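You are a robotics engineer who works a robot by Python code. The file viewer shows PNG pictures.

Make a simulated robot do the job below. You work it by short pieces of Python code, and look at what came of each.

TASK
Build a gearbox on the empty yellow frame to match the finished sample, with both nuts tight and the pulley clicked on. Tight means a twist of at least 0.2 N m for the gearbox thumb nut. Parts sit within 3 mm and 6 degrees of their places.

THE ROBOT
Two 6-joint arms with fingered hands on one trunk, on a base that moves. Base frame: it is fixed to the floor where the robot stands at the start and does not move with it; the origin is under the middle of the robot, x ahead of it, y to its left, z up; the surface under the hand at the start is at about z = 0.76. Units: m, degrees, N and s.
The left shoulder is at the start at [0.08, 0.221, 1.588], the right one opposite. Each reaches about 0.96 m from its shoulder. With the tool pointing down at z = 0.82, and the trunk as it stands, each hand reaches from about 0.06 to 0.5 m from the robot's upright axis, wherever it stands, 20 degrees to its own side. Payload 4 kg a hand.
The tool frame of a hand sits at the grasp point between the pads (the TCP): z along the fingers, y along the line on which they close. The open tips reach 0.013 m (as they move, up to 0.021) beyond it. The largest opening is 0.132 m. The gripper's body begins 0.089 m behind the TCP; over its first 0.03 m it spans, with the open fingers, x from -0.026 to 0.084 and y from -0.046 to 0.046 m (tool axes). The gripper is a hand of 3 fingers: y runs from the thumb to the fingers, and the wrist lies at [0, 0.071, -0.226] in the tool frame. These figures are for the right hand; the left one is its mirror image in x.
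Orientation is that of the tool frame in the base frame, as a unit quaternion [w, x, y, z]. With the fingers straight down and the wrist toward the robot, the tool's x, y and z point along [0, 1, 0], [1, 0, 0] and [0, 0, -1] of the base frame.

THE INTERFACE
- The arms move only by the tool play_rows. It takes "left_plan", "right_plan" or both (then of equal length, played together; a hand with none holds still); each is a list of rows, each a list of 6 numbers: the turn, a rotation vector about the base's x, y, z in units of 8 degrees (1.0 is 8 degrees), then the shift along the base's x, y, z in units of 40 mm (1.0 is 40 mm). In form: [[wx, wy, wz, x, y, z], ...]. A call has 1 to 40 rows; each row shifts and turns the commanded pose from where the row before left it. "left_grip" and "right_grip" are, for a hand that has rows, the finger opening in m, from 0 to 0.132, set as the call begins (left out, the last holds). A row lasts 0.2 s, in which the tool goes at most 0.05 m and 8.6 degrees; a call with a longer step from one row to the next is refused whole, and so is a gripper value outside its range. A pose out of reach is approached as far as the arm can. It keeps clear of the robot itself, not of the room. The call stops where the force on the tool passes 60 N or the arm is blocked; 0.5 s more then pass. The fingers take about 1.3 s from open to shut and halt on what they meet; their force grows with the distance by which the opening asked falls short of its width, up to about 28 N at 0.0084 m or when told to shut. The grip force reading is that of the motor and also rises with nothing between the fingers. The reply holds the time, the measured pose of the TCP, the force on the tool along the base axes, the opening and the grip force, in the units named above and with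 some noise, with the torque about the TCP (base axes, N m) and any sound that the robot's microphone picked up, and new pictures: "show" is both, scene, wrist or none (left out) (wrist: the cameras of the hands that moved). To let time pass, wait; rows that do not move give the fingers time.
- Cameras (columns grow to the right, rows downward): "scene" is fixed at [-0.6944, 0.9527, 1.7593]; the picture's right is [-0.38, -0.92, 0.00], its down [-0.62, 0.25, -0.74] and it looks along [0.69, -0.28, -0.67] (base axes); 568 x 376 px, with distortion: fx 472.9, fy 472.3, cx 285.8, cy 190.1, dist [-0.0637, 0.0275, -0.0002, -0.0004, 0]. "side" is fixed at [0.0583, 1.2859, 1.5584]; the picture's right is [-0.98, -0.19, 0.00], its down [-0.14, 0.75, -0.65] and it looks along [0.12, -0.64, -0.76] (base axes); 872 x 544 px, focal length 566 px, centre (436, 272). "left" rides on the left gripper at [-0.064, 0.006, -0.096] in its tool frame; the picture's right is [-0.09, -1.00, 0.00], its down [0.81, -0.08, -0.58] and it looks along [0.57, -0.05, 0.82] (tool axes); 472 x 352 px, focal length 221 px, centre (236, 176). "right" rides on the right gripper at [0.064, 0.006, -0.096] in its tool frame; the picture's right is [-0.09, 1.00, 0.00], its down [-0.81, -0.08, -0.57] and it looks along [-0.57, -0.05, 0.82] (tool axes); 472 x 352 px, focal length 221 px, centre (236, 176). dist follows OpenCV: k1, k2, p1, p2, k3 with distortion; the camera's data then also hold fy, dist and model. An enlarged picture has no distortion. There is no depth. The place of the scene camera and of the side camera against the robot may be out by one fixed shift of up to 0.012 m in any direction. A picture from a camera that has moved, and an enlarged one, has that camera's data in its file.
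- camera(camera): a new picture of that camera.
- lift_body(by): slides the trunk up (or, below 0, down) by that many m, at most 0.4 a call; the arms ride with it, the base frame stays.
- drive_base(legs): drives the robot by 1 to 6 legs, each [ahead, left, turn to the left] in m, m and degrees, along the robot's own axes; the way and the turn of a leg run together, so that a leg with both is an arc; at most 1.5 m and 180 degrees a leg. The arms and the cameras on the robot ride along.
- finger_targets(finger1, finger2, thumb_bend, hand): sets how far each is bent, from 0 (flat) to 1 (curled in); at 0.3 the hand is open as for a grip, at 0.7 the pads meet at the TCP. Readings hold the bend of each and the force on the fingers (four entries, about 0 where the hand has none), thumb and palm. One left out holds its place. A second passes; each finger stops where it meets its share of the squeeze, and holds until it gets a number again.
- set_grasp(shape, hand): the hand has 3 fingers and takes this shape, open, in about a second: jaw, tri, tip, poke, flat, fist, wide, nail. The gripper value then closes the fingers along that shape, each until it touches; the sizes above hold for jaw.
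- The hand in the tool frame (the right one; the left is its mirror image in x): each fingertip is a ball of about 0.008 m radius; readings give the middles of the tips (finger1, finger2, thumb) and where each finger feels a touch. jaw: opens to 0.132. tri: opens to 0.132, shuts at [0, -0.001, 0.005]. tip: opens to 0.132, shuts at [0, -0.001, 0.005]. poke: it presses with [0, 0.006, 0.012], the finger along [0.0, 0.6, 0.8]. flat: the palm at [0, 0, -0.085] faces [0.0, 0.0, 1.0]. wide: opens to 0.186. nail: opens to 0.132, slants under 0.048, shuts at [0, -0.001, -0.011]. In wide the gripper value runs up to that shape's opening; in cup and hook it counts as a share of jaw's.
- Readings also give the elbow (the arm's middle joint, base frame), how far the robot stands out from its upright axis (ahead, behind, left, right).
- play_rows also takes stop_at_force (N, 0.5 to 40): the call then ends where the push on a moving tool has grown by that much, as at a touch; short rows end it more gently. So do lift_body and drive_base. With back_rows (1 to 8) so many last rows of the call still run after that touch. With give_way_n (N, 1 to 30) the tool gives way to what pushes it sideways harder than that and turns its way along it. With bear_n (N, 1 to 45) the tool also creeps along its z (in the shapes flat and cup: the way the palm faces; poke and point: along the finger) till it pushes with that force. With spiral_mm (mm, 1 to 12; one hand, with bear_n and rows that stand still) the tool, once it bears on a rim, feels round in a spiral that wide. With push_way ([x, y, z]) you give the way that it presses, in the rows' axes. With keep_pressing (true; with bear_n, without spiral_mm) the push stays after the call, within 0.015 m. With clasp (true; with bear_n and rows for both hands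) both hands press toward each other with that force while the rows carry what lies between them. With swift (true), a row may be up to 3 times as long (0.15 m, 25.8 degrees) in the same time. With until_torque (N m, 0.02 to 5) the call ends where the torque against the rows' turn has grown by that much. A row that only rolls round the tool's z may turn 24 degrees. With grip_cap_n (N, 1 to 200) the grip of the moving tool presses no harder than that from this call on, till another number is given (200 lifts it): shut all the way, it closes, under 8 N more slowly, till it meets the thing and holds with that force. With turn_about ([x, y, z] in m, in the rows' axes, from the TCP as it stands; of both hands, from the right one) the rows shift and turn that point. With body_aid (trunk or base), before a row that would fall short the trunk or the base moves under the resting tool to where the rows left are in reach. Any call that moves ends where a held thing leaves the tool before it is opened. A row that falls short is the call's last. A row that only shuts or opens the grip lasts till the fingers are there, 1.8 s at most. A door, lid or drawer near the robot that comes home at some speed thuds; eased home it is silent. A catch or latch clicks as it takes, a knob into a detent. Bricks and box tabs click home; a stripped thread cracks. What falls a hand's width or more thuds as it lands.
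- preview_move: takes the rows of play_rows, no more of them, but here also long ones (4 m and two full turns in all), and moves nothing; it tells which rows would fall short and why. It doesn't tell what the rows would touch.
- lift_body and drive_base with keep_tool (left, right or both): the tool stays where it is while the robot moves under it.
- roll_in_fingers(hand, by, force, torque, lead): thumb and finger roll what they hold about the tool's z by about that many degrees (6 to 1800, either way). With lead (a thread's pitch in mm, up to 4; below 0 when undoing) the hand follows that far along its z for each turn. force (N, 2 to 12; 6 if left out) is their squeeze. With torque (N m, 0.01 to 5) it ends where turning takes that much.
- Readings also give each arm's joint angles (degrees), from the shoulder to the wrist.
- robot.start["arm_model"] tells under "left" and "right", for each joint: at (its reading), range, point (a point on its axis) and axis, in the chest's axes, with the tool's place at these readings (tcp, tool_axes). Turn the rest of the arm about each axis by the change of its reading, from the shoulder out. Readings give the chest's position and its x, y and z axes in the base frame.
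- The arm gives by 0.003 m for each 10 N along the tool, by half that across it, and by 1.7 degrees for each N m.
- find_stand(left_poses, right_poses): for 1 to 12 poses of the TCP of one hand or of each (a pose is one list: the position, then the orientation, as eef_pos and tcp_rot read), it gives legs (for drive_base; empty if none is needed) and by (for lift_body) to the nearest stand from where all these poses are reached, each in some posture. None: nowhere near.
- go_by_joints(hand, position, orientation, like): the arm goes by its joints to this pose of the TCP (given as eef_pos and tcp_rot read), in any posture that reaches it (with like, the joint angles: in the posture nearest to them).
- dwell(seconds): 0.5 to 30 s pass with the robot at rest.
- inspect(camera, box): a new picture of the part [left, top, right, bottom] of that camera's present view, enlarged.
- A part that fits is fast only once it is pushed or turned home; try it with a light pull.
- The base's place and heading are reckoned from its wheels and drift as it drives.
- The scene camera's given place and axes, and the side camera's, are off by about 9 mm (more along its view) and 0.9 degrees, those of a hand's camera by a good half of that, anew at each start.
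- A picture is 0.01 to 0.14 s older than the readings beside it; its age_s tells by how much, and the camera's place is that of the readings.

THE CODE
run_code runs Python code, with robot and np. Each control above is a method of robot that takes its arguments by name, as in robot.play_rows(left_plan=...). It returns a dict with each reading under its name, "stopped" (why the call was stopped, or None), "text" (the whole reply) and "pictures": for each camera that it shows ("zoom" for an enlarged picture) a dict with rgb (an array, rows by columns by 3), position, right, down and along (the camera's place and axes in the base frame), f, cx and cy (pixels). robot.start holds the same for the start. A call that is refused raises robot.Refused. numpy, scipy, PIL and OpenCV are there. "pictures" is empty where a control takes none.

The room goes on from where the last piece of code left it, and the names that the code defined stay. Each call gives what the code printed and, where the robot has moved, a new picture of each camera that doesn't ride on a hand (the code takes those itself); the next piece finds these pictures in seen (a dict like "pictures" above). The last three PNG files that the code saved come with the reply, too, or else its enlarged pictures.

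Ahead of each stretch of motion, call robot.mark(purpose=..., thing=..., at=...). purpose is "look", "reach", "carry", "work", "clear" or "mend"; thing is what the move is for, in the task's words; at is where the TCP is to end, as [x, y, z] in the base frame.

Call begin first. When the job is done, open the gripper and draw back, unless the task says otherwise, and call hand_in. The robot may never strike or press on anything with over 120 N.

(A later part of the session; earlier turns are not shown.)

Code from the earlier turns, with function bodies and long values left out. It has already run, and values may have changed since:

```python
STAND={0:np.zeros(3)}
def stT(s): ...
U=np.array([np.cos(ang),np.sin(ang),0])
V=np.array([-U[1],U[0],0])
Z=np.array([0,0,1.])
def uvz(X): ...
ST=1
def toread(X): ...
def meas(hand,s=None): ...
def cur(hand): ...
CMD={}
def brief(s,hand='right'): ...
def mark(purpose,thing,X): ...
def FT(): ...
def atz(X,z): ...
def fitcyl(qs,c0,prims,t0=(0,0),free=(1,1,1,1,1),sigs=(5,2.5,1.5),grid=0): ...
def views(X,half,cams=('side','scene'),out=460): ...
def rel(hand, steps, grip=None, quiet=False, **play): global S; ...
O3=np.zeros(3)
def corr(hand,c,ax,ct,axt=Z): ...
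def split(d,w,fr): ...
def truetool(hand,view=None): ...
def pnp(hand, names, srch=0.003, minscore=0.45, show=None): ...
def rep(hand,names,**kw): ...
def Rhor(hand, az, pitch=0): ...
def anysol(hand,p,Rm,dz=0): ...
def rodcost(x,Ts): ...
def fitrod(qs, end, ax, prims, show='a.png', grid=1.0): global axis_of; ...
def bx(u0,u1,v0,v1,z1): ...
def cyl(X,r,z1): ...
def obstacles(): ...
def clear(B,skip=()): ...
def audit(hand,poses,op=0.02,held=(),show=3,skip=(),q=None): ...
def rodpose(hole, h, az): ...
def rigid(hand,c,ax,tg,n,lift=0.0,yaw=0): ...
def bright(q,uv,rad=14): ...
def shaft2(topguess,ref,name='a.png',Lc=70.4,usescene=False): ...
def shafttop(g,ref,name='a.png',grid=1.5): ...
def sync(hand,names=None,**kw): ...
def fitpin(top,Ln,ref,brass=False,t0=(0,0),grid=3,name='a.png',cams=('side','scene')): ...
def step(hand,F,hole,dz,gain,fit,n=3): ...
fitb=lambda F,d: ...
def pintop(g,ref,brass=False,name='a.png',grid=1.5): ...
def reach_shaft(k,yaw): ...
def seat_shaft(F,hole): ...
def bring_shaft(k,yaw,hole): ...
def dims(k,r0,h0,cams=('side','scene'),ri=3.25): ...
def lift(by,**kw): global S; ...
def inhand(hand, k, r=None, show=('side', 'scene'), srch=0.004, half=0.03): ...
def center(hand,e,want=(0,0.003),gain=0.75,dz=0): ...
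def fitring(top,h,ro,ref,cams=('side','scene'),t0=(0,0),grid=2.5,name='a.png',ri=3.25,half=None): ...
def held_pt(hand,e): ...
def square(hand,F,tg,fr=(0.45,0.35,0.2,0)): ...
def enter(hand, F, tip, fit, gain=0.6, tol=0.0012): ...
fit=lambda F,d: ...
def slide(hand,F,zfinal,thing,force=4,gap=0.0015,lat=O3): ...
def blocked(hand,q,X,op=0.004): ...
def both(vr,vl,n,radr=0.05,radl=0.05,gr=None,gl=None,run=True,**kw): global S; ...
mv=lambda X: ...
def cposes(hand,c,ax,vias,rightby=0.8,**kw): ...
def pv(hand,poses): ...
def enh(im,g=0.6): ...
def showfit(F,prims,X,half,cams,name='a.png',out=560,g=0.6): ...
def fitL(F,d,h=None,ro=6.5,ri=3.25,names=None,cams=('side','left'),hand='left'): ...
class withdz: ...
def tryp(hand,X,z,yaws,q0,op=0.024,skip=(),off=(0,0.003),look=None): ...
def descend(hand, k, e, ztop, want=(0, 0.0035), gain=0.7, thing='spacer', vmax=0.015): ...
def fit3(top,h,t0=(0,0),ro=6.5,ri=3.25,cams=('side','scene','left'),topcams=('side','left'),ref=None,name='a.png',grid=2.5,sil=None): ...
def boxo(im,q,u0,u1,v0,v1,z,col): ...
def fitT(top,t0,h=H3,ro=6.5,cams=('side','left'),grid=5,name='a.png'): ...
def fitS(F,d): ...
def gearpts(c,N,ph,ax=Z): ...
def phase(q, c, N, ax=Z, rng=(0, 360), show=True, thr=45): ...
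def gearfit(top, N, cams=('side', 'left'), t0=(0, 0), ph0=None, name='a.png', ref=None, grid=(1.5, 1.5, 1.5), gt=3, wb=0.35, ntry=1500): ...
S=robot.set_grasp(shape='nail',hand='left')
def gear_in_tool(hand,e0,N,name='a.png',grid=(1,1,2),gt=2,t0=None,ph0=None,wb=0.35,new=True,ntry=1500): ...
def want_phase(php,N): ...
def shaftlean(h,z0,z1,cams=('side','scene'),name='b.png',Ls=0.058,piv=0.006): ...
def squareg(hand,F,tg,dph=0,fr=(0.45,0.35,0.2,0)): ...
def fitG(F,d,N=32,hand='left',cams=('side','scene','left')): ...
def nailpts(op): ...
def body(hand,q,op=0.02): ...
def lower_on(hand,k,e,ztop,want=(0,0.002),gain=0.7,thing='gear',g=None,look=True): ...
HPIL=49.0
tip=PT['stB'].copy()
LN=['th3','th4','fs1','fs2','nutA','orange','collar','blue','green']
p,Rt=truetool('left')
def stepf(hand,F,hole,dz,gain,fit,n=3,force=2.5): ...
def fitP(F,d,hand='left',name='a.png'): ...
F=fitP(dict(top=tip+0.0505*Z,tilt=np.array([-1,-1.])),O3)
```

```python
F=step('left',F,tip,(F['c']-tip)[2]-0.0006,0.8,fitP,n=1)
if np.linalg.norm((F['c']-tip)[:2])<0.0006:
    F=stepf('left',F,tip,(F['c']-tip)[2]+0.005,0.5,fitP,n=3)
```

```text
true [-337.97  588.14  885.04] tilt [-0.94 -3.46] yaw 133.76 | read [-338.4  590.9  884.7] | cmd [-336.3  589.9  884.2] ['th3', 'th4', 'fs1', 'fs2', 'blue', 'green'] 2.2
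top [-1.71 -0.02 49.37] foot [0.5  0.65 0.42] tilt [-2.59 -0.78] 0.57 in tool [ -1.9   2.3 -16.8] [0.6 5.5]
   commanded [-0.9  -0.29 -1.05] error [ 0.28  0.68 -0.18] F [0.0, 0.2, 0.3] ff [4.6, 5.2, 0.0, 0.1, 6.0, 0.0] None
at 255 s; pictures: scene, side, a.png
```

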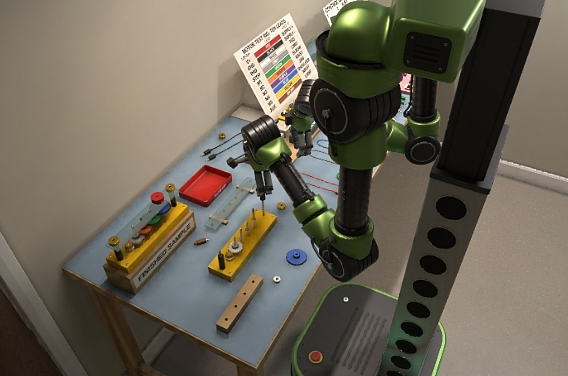

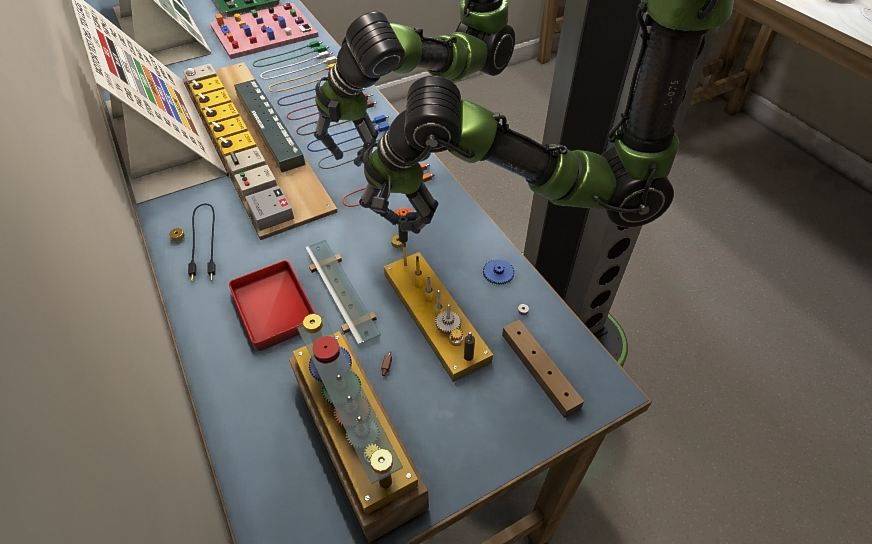

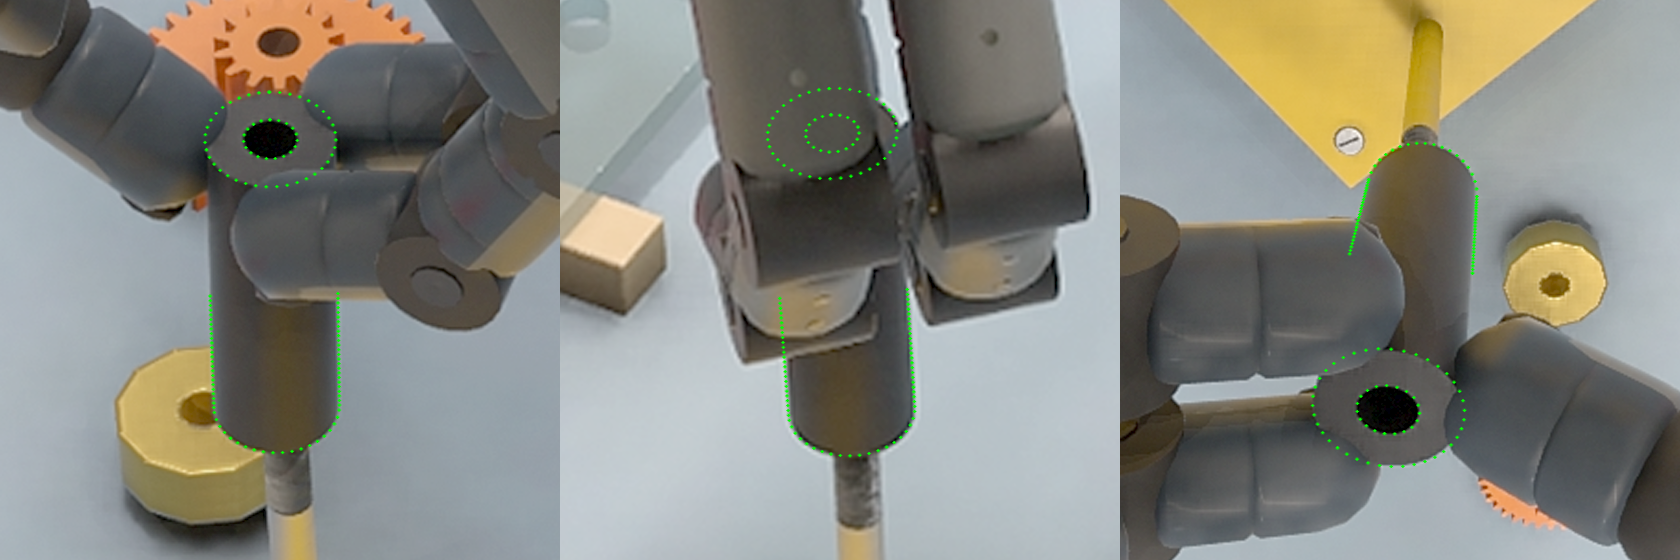

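```python
lat=(tip-F['c'])*[1,1,0]*0.75; old=CMD['left']
rel('left',[(lat,O3),(-0.002*Z,O3),(-0.003*Z,O3)],stop_at_force=2.5)
F=fitP(F,lat+(meas('left')[0]-old[0])*[0,0,1])
```

```text
t=255.6 stop=None uvz=[-0.34    0.5892  0.88  ] yaw=133.6 tilt=[-0.91 -3.47] F=[ 0.7  0.7 -0.6] T=[0.02, 0.0, -0.03] open=0.0057 gf=6.9 ff=[4.5, 5.2, 0.0, 0.0, 6.0, 0.0] tips=[[-12.2, 10.6, -10.7], [12.5, 11.3, -11.4], [0.1, -11.3, -12.5]] q=[-22.5, -10.7, 0.0, 132.3, 15.4, -87.6, 160.8] trunk=[-0.592, 0.248]
   extra {'left_touch': [[-0.0071, 0.0065, -0.0102], [0.0078, 0.0055, -0.007], [0.0008, -0.0039, -0.0113]], "left joints allow a turn about the tool's z of": [50.0, -10.0]}
true [-338.49  587.45  881.02] tilt [-0.97 -3.4 ] yaw 133.76 | read [-340.   589.2  880. ] | cmd [-336.6  589.4  879.2] ['th3', 'th4', 'fs1', 'fs2', 'blue'] 2.3
top [-2.27 -0.88 45.18] foot [-0.12 -0.06 -3.76] tilt [-2.52 -0.96] 0.58 in tool [ -1.9   2.4 -16.6] [0.7 5.5]
at 256 s; pictures: scene, side, a.png
```

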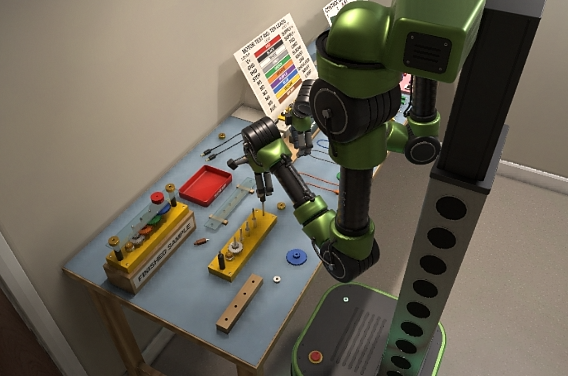

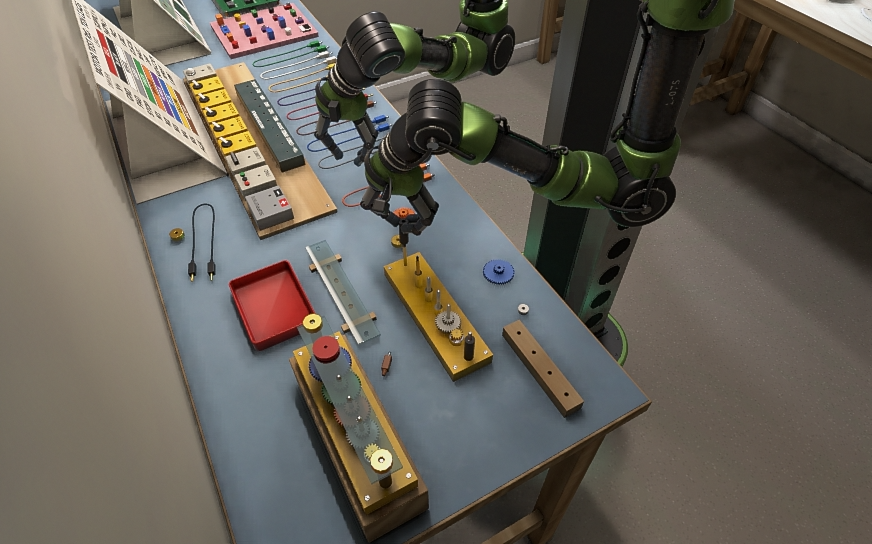

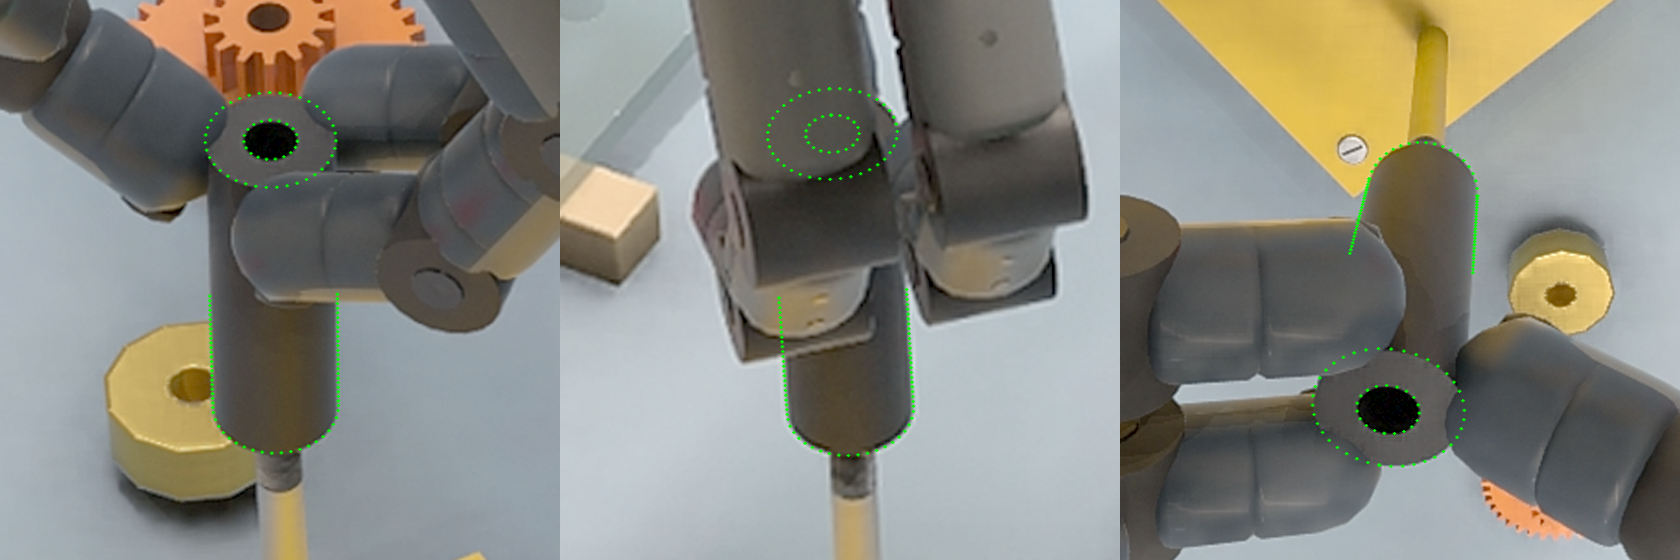

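```python
tg=atz(tip,FT()+0.0505); d,w=corr('left',F['c'],F['ax'],tg)
dzv=(tg-F['c'])[2]*Z
rel('left',[((d-dzv)*f+dzv*g,w*f) for f,g in((0.5,0.2),(0.5,0.3),(0,0.3),(0,0.2),(0,0))],quiet=True)
F=fitP(dict(top=tg+HPIL/1000*Z,tilt=np.zeros(2)),O3); brief(S,'left')
```

```text
true [-337.67  588.49  868.08] tilt [-3.54 -4.17] yaw 133.91 | read [-338.8  590.9  868.4] | cmd [-335.2  590.   867.4] ['th3', 'th4', 'fs1', 'fs2', 'orange', 'blue', 'green'] 1.9
top [-0.58  0.36 32.39] foot [ -0.39   0.54 -16.61] tilt [-0.22 -0.2 ] 0.59 in tool [ -1.8   2.3 -16.7] [0.5 5.7]
t=256.7 stop=None uvz=[-0.3388  0.5909  0.8684] yaw=134.1 tilt=[-3.74 -4.15] F=[ 0.9 -0.1  0.8] T=[0.01, -0.01, -0.03] open=0.0058 gf=7.5 ff=[4.8, 5.4, 0.1, 0.0, 6.2, 0.0] tips=[[-12.2, 10.6, -10.7], [12.5, 11.3, -11.4], [0.1, -11.3, -12.5]] q=[-24.3, -10.1, 0.0, 129.8, 12.7, -87.3, 161.3] trunk=[-0.592, 0.248]
   extra {'left_touch': [[-0.0072, 0.0055, -0.0103], [0.0073, 0.0062, -0.0066], [0.0007, -0.0048, -0.0117]], "left joints allow a turn about the tool's z of": [50.0, -10.0]}
at 257 s; pictures: scene, side, a.png
```

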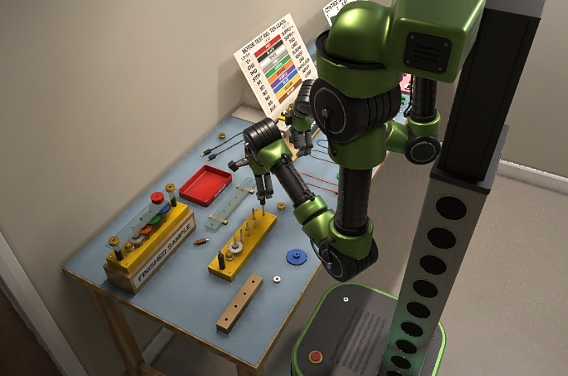

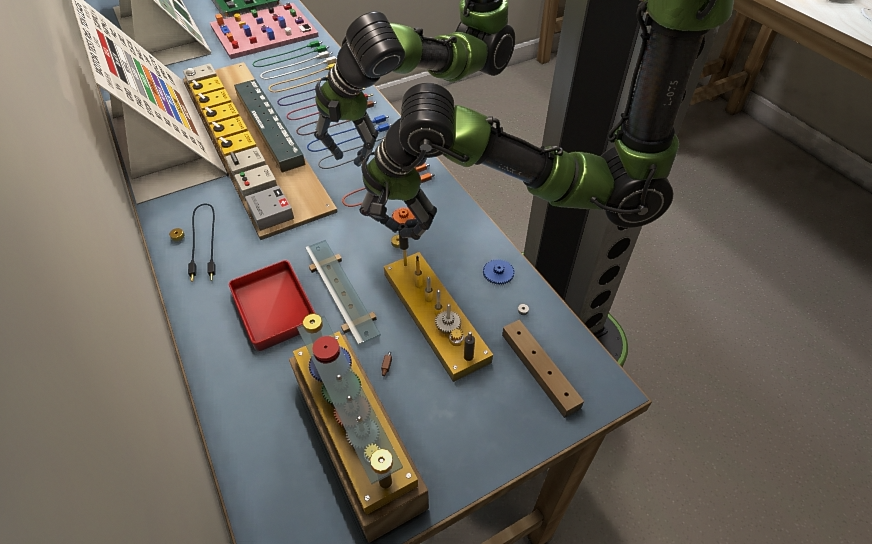

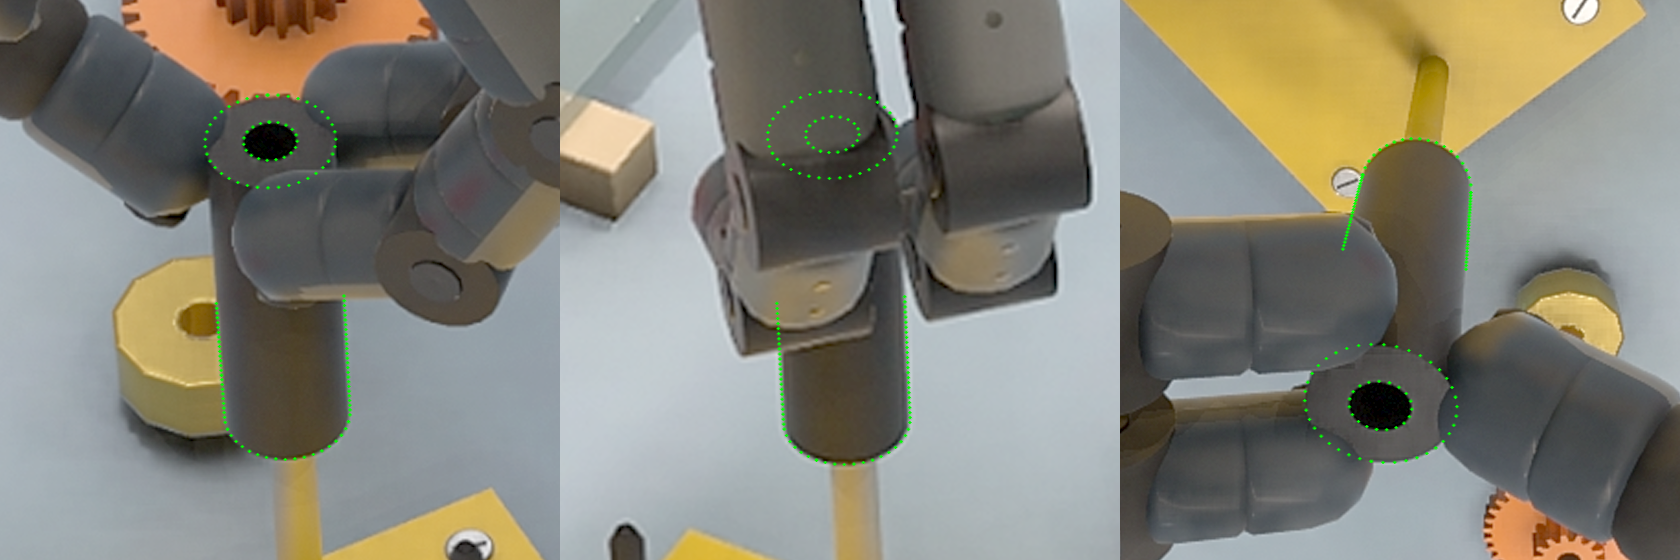

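```python
lat=(tip-F['c'])*[1,1,0]*0.85; dz=F['c'][2]-FT()-0.0012; n=9; old=CMD['left']
rel('left',[(lat,O3),(-0.002*Z,O3),(-0.002*Z,O3)]+[(-(dz-0.004)/n*Z,O3)]*n,stop_at_force=4)
F=fitP(F,lat+(meas('left')[0]-old[0])*[0,0,1])
```

```text
t=258.1 stop=stopped in row 4 (left hand): the force on the tool changed by as much as was asked; the commanded pose now lies on the row's line, as far along as the tool got uvz=[-0.3375  0.5922  0.8686] yaw=134.1 tilt=[-3.74 -4.15] F=[0.7 0.5 0.4] T=[0.02, -0.02, -0.03] open=0.0065 gf=6.8 ff=[5.6, 5.8, 0.0, 0.0, 5.6, 0.0] tips=[[-12.1, 11.4, -12.8], [12.5, 11.3, -11.4], [-0.1, -11.3, -12.9]] q=[-24.5, -10.1, 0.0, 129.7, 12.6, -87.2, 161.4] trunk=[-0.592, 0.248]
   extra {'left_touch': [[-0.0069, 0.0059, -0.0098], [0.0068, 0.0062, -0.0075], [0.0009, -0.0044, -0.0121]], "left joints allow a turn about the tool's z of": [60.0, -10.0], 'stopped in row 4 (left hand)': "the force on the tool changed by as much as was asked; the commanded pose now lies on the row's line, as far along as the tool got"}
true [-336.98  588.37  867.3 ] tilt [-3.54 -4.19] yaw 133.9 | read [-337.5  592.2  868.6] | cmd None ['th3', 'th4', 'fs1', 'fs2', 'orange', 'blue', 'green'] 1.9
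top [ 0.17 -0.04 32.25] foot [ -0.26   0.42 -16.74] tilt [ 0.49 -0.54] 0.6 in tool [ -1.5   2.6 -17.3] [1.3 5.5]
at 258 s; pictures: scene, side, a.png
```

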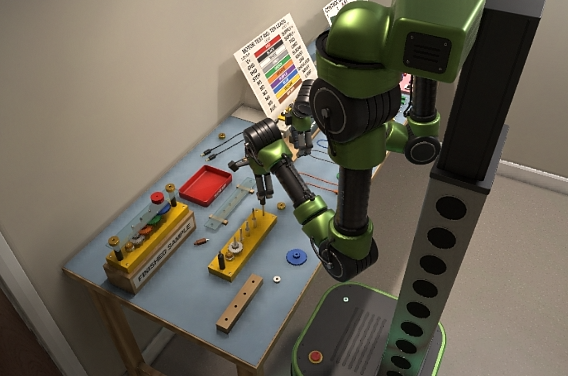

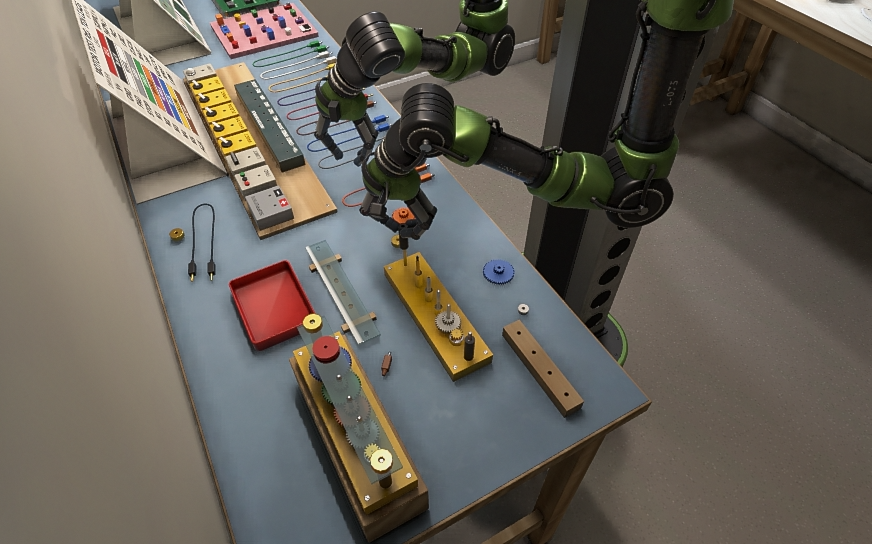

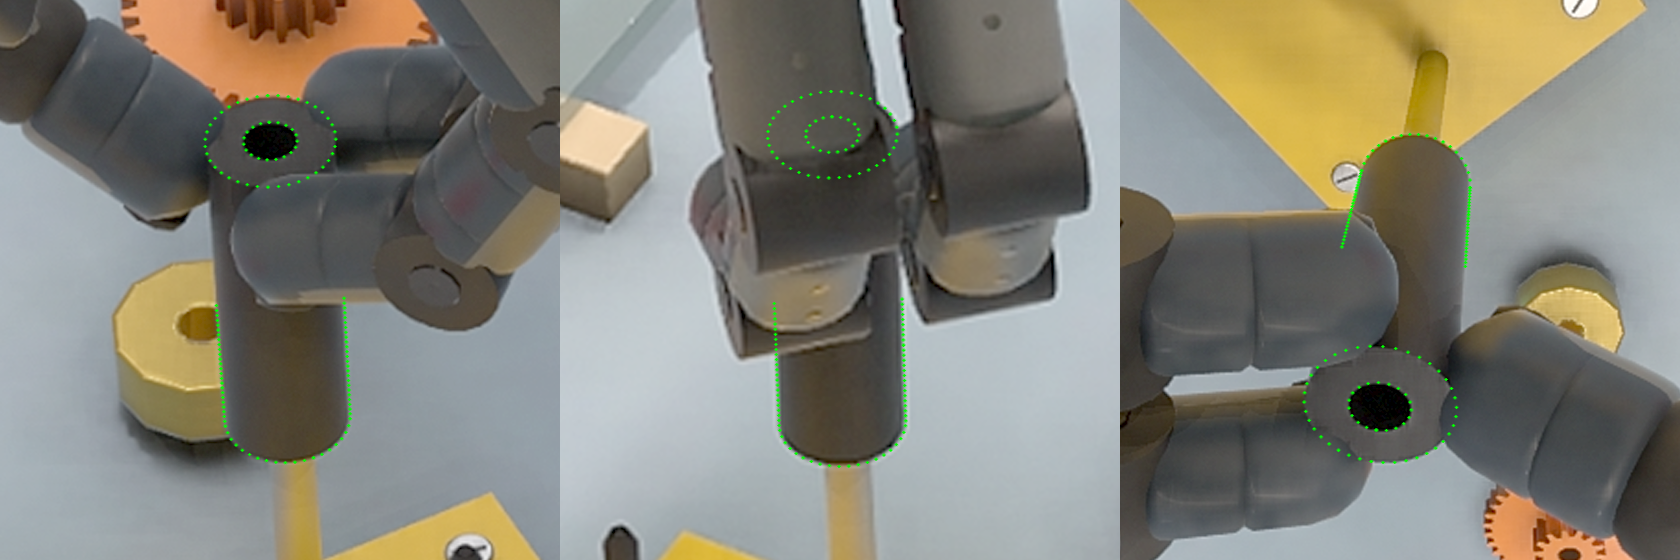

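```python
p,Rt=truetool('left'); CMD['left']=(toread(p),old[1])
lat=(tip-F['c'])*[1,1,0]*0.8
rel('left',[(0.0012*Z,O3),(lat,O3),(O3,O3)],quiet=True)
F=fitP(F,lat+0.001*Z)
```

```text
true [-336.53  588.15  867.65] tilt [-3.55 -4.19] yaw 133.9 | read [-337.  592.  869.] | cmd [-336.8  588.   868.5] ['th3', 'th4', 'fs1', 'fs2', 'orange', 'blue', 'green'] 1.9
top [ 0.55 -0.26 32.3 ] foot [  0.55   0.15 -16.69] tilt [-0.   -0.49] 0.59 in tool [ -1.6   2.6 -17. ] [0.9 5.8]
at 259 s; pictures: scene, side, a.png
```

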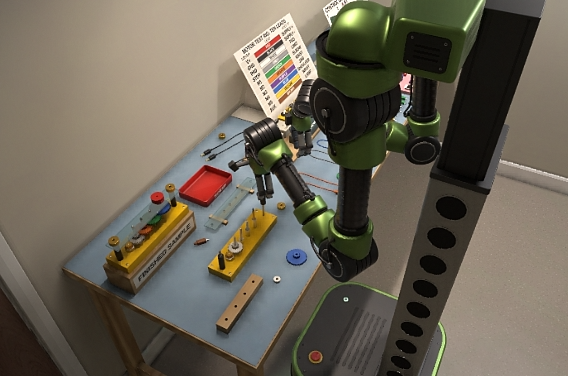

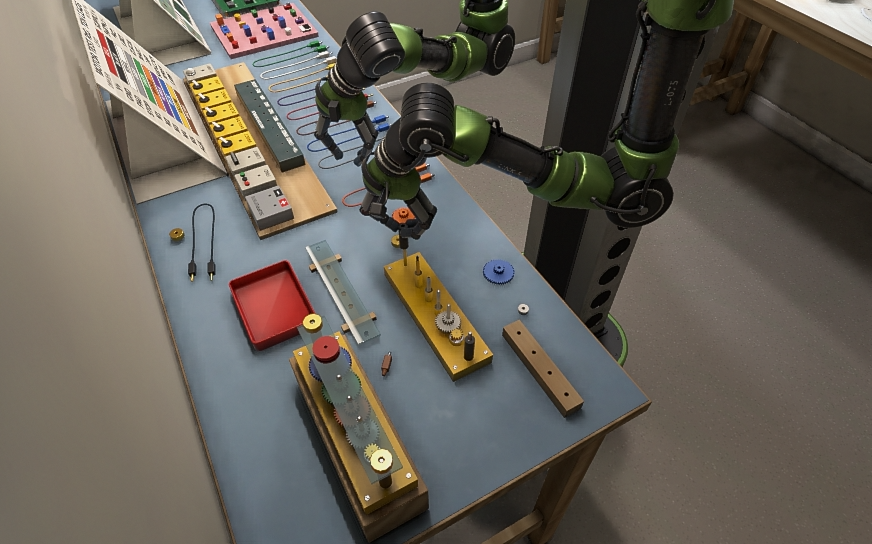

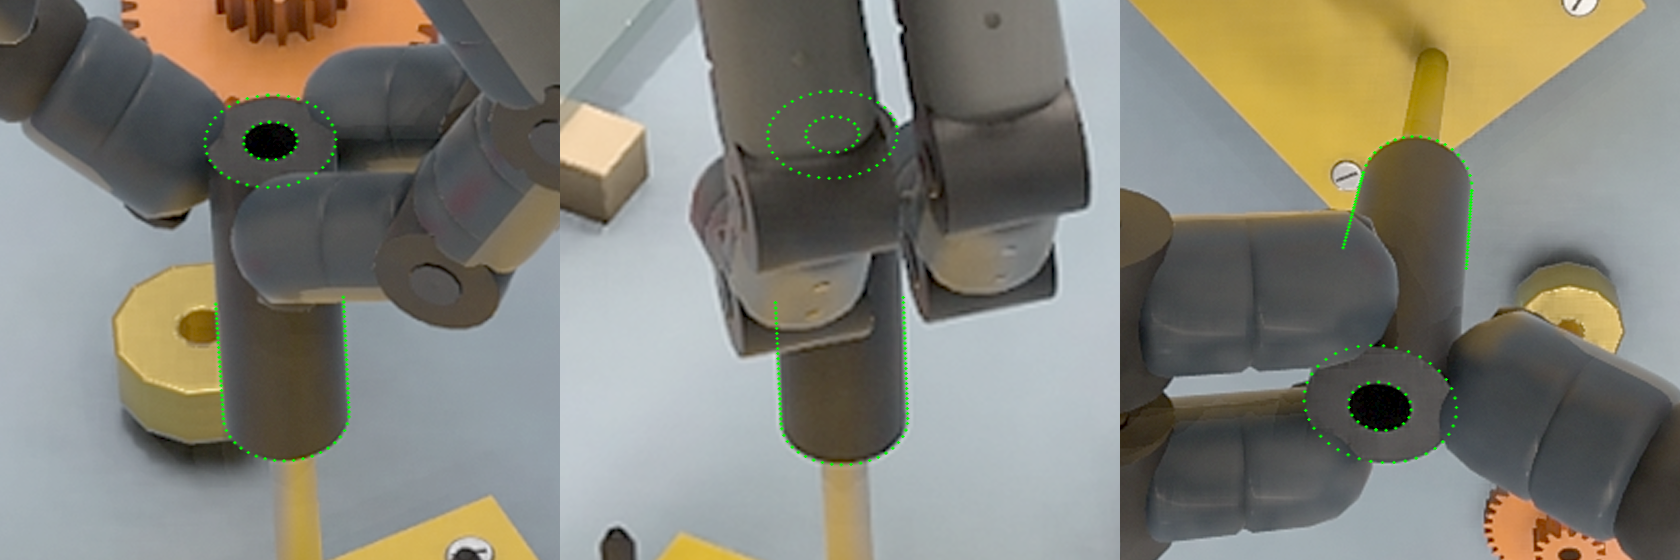

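```python
lat=(tip-F['c'])*[1,1,0]*0.85; dz=F['c'][2]-FT()-0.0012; n=9; old=CMD['left']
rel('left',[(lat+0.0004*Z,O3),(-0.002*Z,O3),(-0.0024*Z,O3)]+[(-(dz-0.004)/n*Z,O3)]*n,stop_at_force=4)
F=fitP(F,lat+(meas('left')[0]-old[0])*[0,0,1])
```

```text
t=260.1 stop=stopped in row 4 (left hand): the force on the tool changed by as much as was asked; the commanded pose now lies on the row's line, as far along as the tool got uvz=[-0.3376  0.5889  0.8657] yaw=134.1 tilt=[-3.74 -4.15] F=[ 0.3  0.1 -0.3] T=[0.03, -0.02, 0.04] open=0.0064 gf=6.9 ff=[6.0, 6.1, 0.0, 0.0, 5.6, 0.0] tips=[[-11.6, 10.8, -10.6], [12.5, 11.3, -11.4], [-0.1, -11.3, -12.9]] q=[-24.6, -10.3, 0.0, 129.8, 12.5, -87.1, 161.4] trunk=[-0.592, 0.248]
   extra {'left_touch': [[-0.0065, 0.0062, -0.0079], [0.0063, 0.0067, -0.0076], [0.0014, -0.0034, -0.0118]], "left joints allow a turn about the tool's z of": [60.0, -10.0], 'stopped in row 4 (left hand)': "the force on the tool changed by as much as was asked; the commanded pose now lies on the row's line, as far along as the tool got"}
true [-336.94  587.21  866.9 ] tilt [-3.54 -4.17] yaw 133.91 | read [-337.6  588.9  865.7] | cmd None ['th3', 'th4', 'fs1', 'fs2', 'orange', 'blue', 'green'] 1.8
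top [ 0.09 -1.31 31.75] foot [  0.25  -0.21 -17.24] tilt [-0.19 -1.29] 0.59 in tool [ -1.5   2.7 -17.2] [1.3 6.5]
at 260 s; pictures: scene, side, a.png
```

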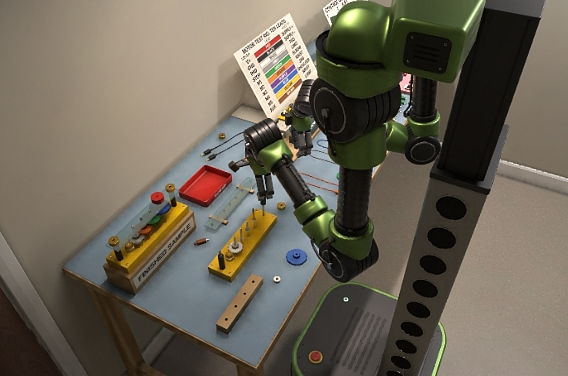

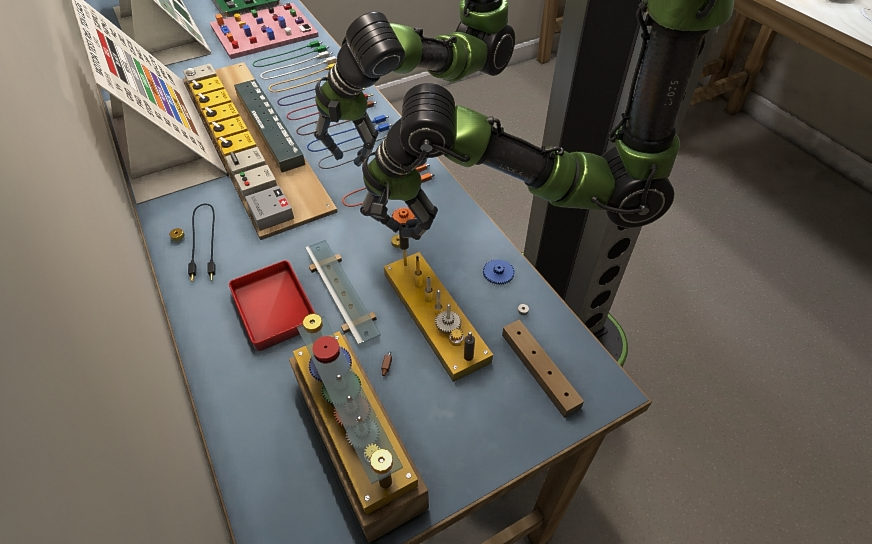

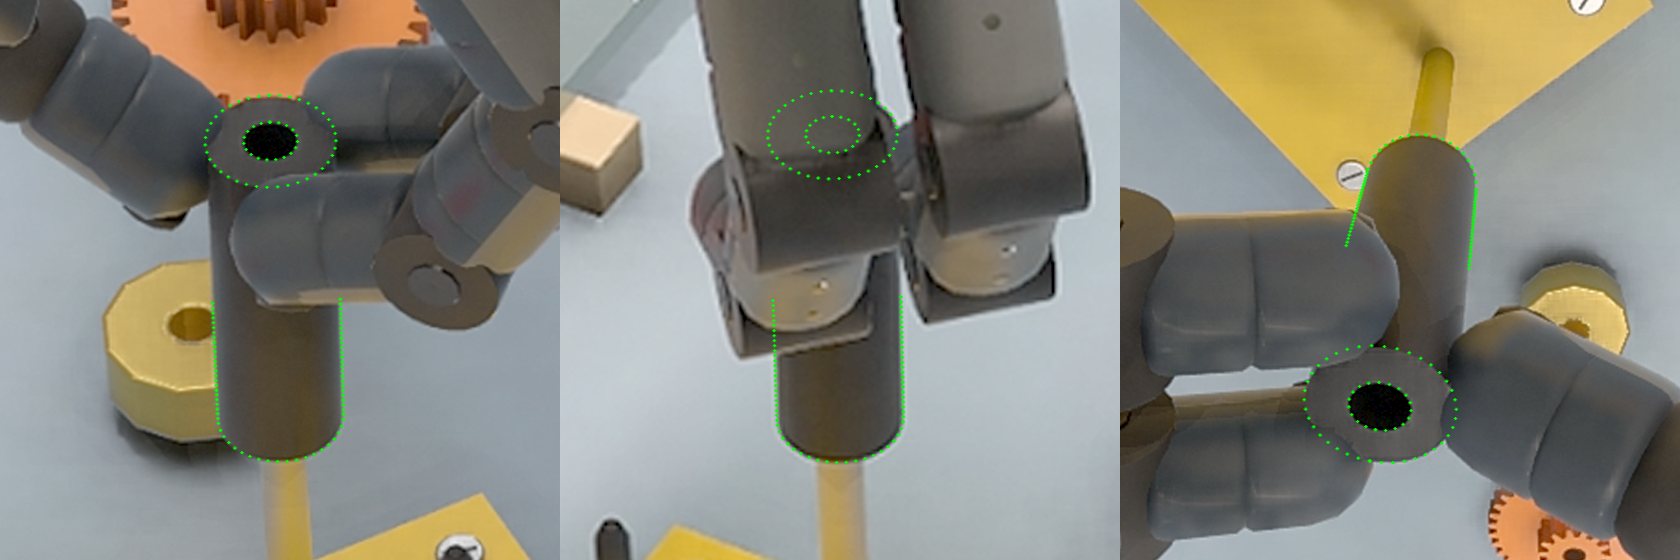

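```python
def wiggle(hand,c,radii,per=6,bear=1.5,extra=0,**kw):
    pts=[O3]+[c+r*(np.cos(2*np.pi*i/per)*U+np.sin(2*np.pi*i/per)*V) for i,r in enumerate(radii)]+[c]
    A,_=stT(STAND[ST]); rel(hand,[(b-a,O3) for a,b in zip(pts,pts[1:])]+[(O3,O3)]*extra,bear_n=bear,push_way=[0,0,-1],**kw)
z0=meas('left')[0][2]; cen=(tip-F['top'])*[1,1,0]*0.9
mark('work','pillar',cur('left')[:3]-0.02*Z)
wiggle('left',cen,np.r_[0.0008,np.linspace(0.0013,0.0005,10)])
F=fitP(dict(top=F['top'],tilt=np.zeros(2)),cen+(meas('left')[0][2]-z0)*Z)
```

```text
t=262.6 stop=None uvz=[-0.3383  0.5921  0.8615] yaw=134.1 tilt=[-3.62 -4.15] F=[ 0.6  0.1 -0.5] T=[0.03, 0.02, -0.04] open=0.0053 gf=5.6 ff=[4.1, 4.9, 0.0, 0.0, 4.5, 0.1] tips=[[-11.6, 10.8, -10.6], [12.5, 11.3, -11.4], [0.4, -12.1, -12.5]] q=[-24.3, -10.5, 0.0, 129.0, 12.7, -86.1, 161.0] trunk=[-0.592, 0.248]
   extra {'left_touch': [[-0.0073, 0.0062, -0.0081], [0.0065, 0.0064, -0.0069], [0.001, -0.0054, -0.0117]], "left joints allow a turn about the tool's z of": [60.0, -10.0]}
true [-337.43  588.92  861.41] tilt [-3.51 -4.19] yaw 133.91 | read [-338.3  592.1  861.5] | cmd None ['th3', 'th4', 'fs1', 'fs2', 'orange', 'blue', 'green'] 1.9
top [-0.21  0.8  25.73] foot [ -0.3    0.36 -23.27] tilt [0.1  0.52] 0.58 in tool [ -1.7   2.2 -16.7] [0.3 5. ]
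at 263 s; pictures: scene, side, a.png
```

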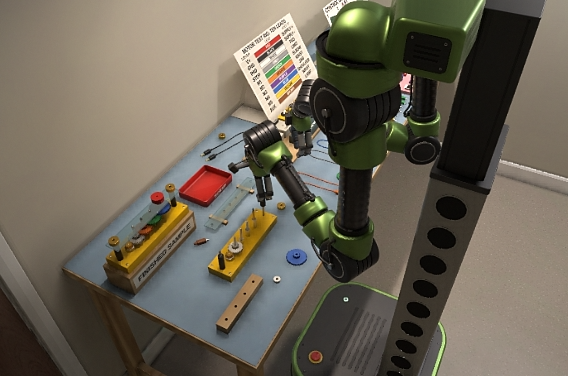

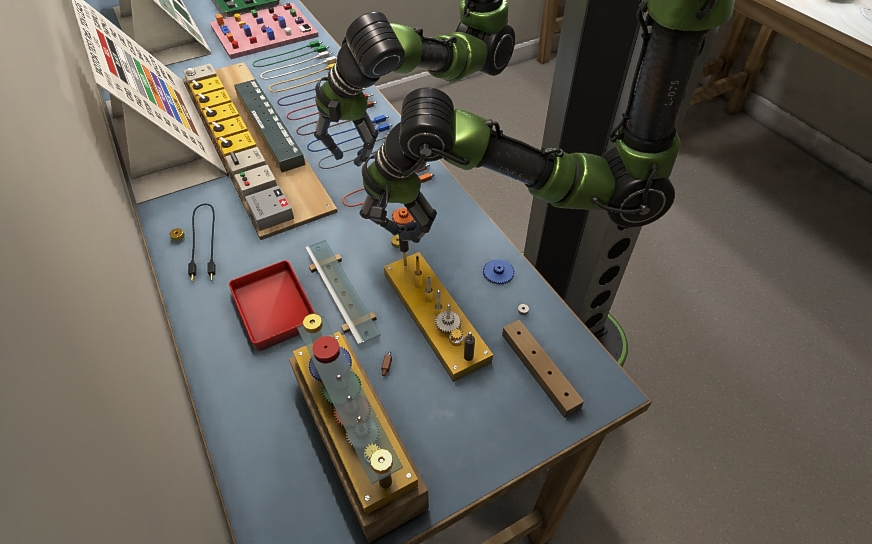

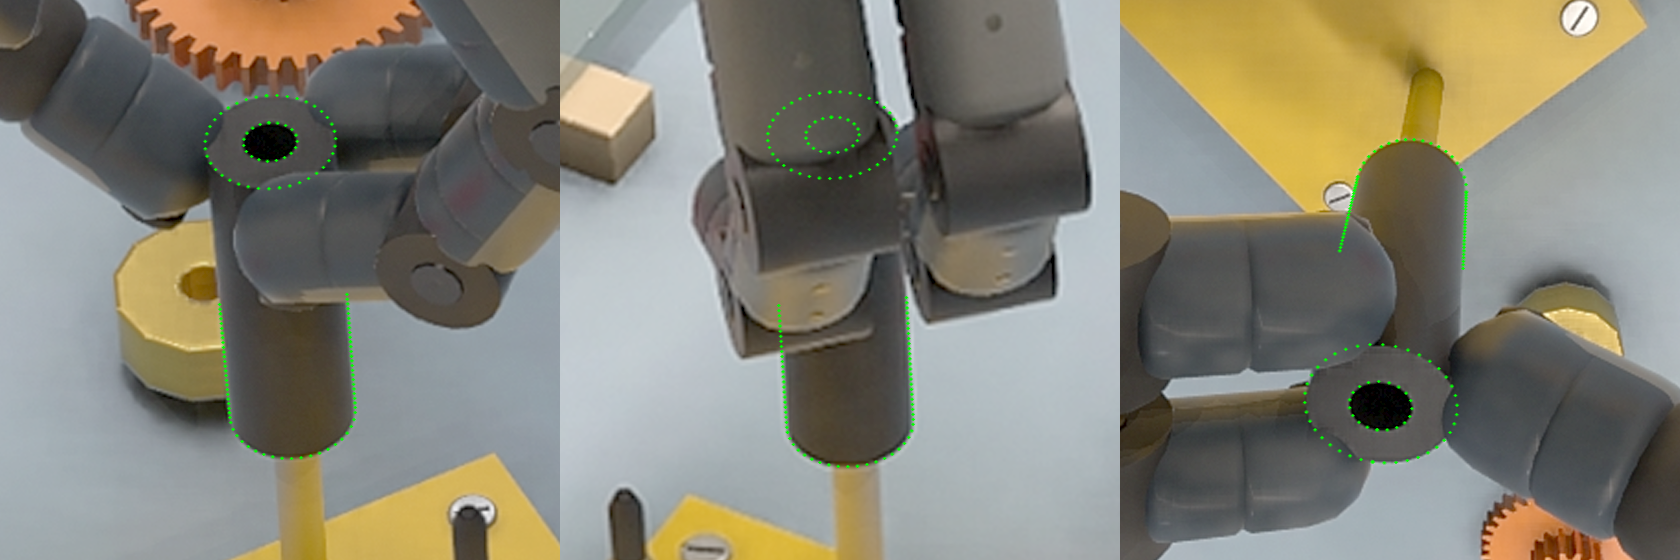

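```python
p,Rt=truetool('left'); CMD['left']=(toread(p),old[1])
slide('left',F,FT(),'pillar',force=5,gap=0.0012,lat=(tip-F['top'])*[1,1,0]*0.7)
F=fitP(dict(top=atz(tip,FT()+0.0012+HPIL/1000),tilt=np.zeros(2)),O3)
```

```text
t=264.9 stop=None uvz=[-0.3387  0.5907  0.8205] yaw=134.1 tilt=[-3.62 -4.15] F=[0.1 0.9 0.6] T=[0.0, 0.01, -0.03] open=0.0055 gf=6.9 ff=[5.0, 4.5, 0.0, 0.0, 5.5, 0.0] tips=[[-11.6, 10.8, -10.6], [12.5, 11.3, -11.4], [-0.2, -10.6, -11.5]] q=[-24.4, -12.8, 0.0, 123.7, 12.9, -78.7, 159.4] trunk=[-0.592, 0.248]
   extra {'left_touch': [[-0.0066, 0.0066, -0.0082], [0.0069, 0.0069, -0.0079], [0.0011, -0.0041, -0.0113]], "left joints allow a turn about the tool's z of": [70.0, -10.0]}
true [-337.17  588.09  819.73] tilt [-3.53 -4.22] yaw 133.9 | read [-338.7  590.7  820.5] | cmd [-337.3  588.4  820. ] ['th3', 'th4', 'fs1', 'orange', 'blue', 'green'] 2.2
top [  0.01  -0.34 -16.02] foot [  0.35   0.28 -65.01] tilt [-0.4  -0.72] 0.53 in tool [ -1.5   2.5 -16.6] [0.8 6.2]
at 265 s; pictures: scene, side, a.png
```

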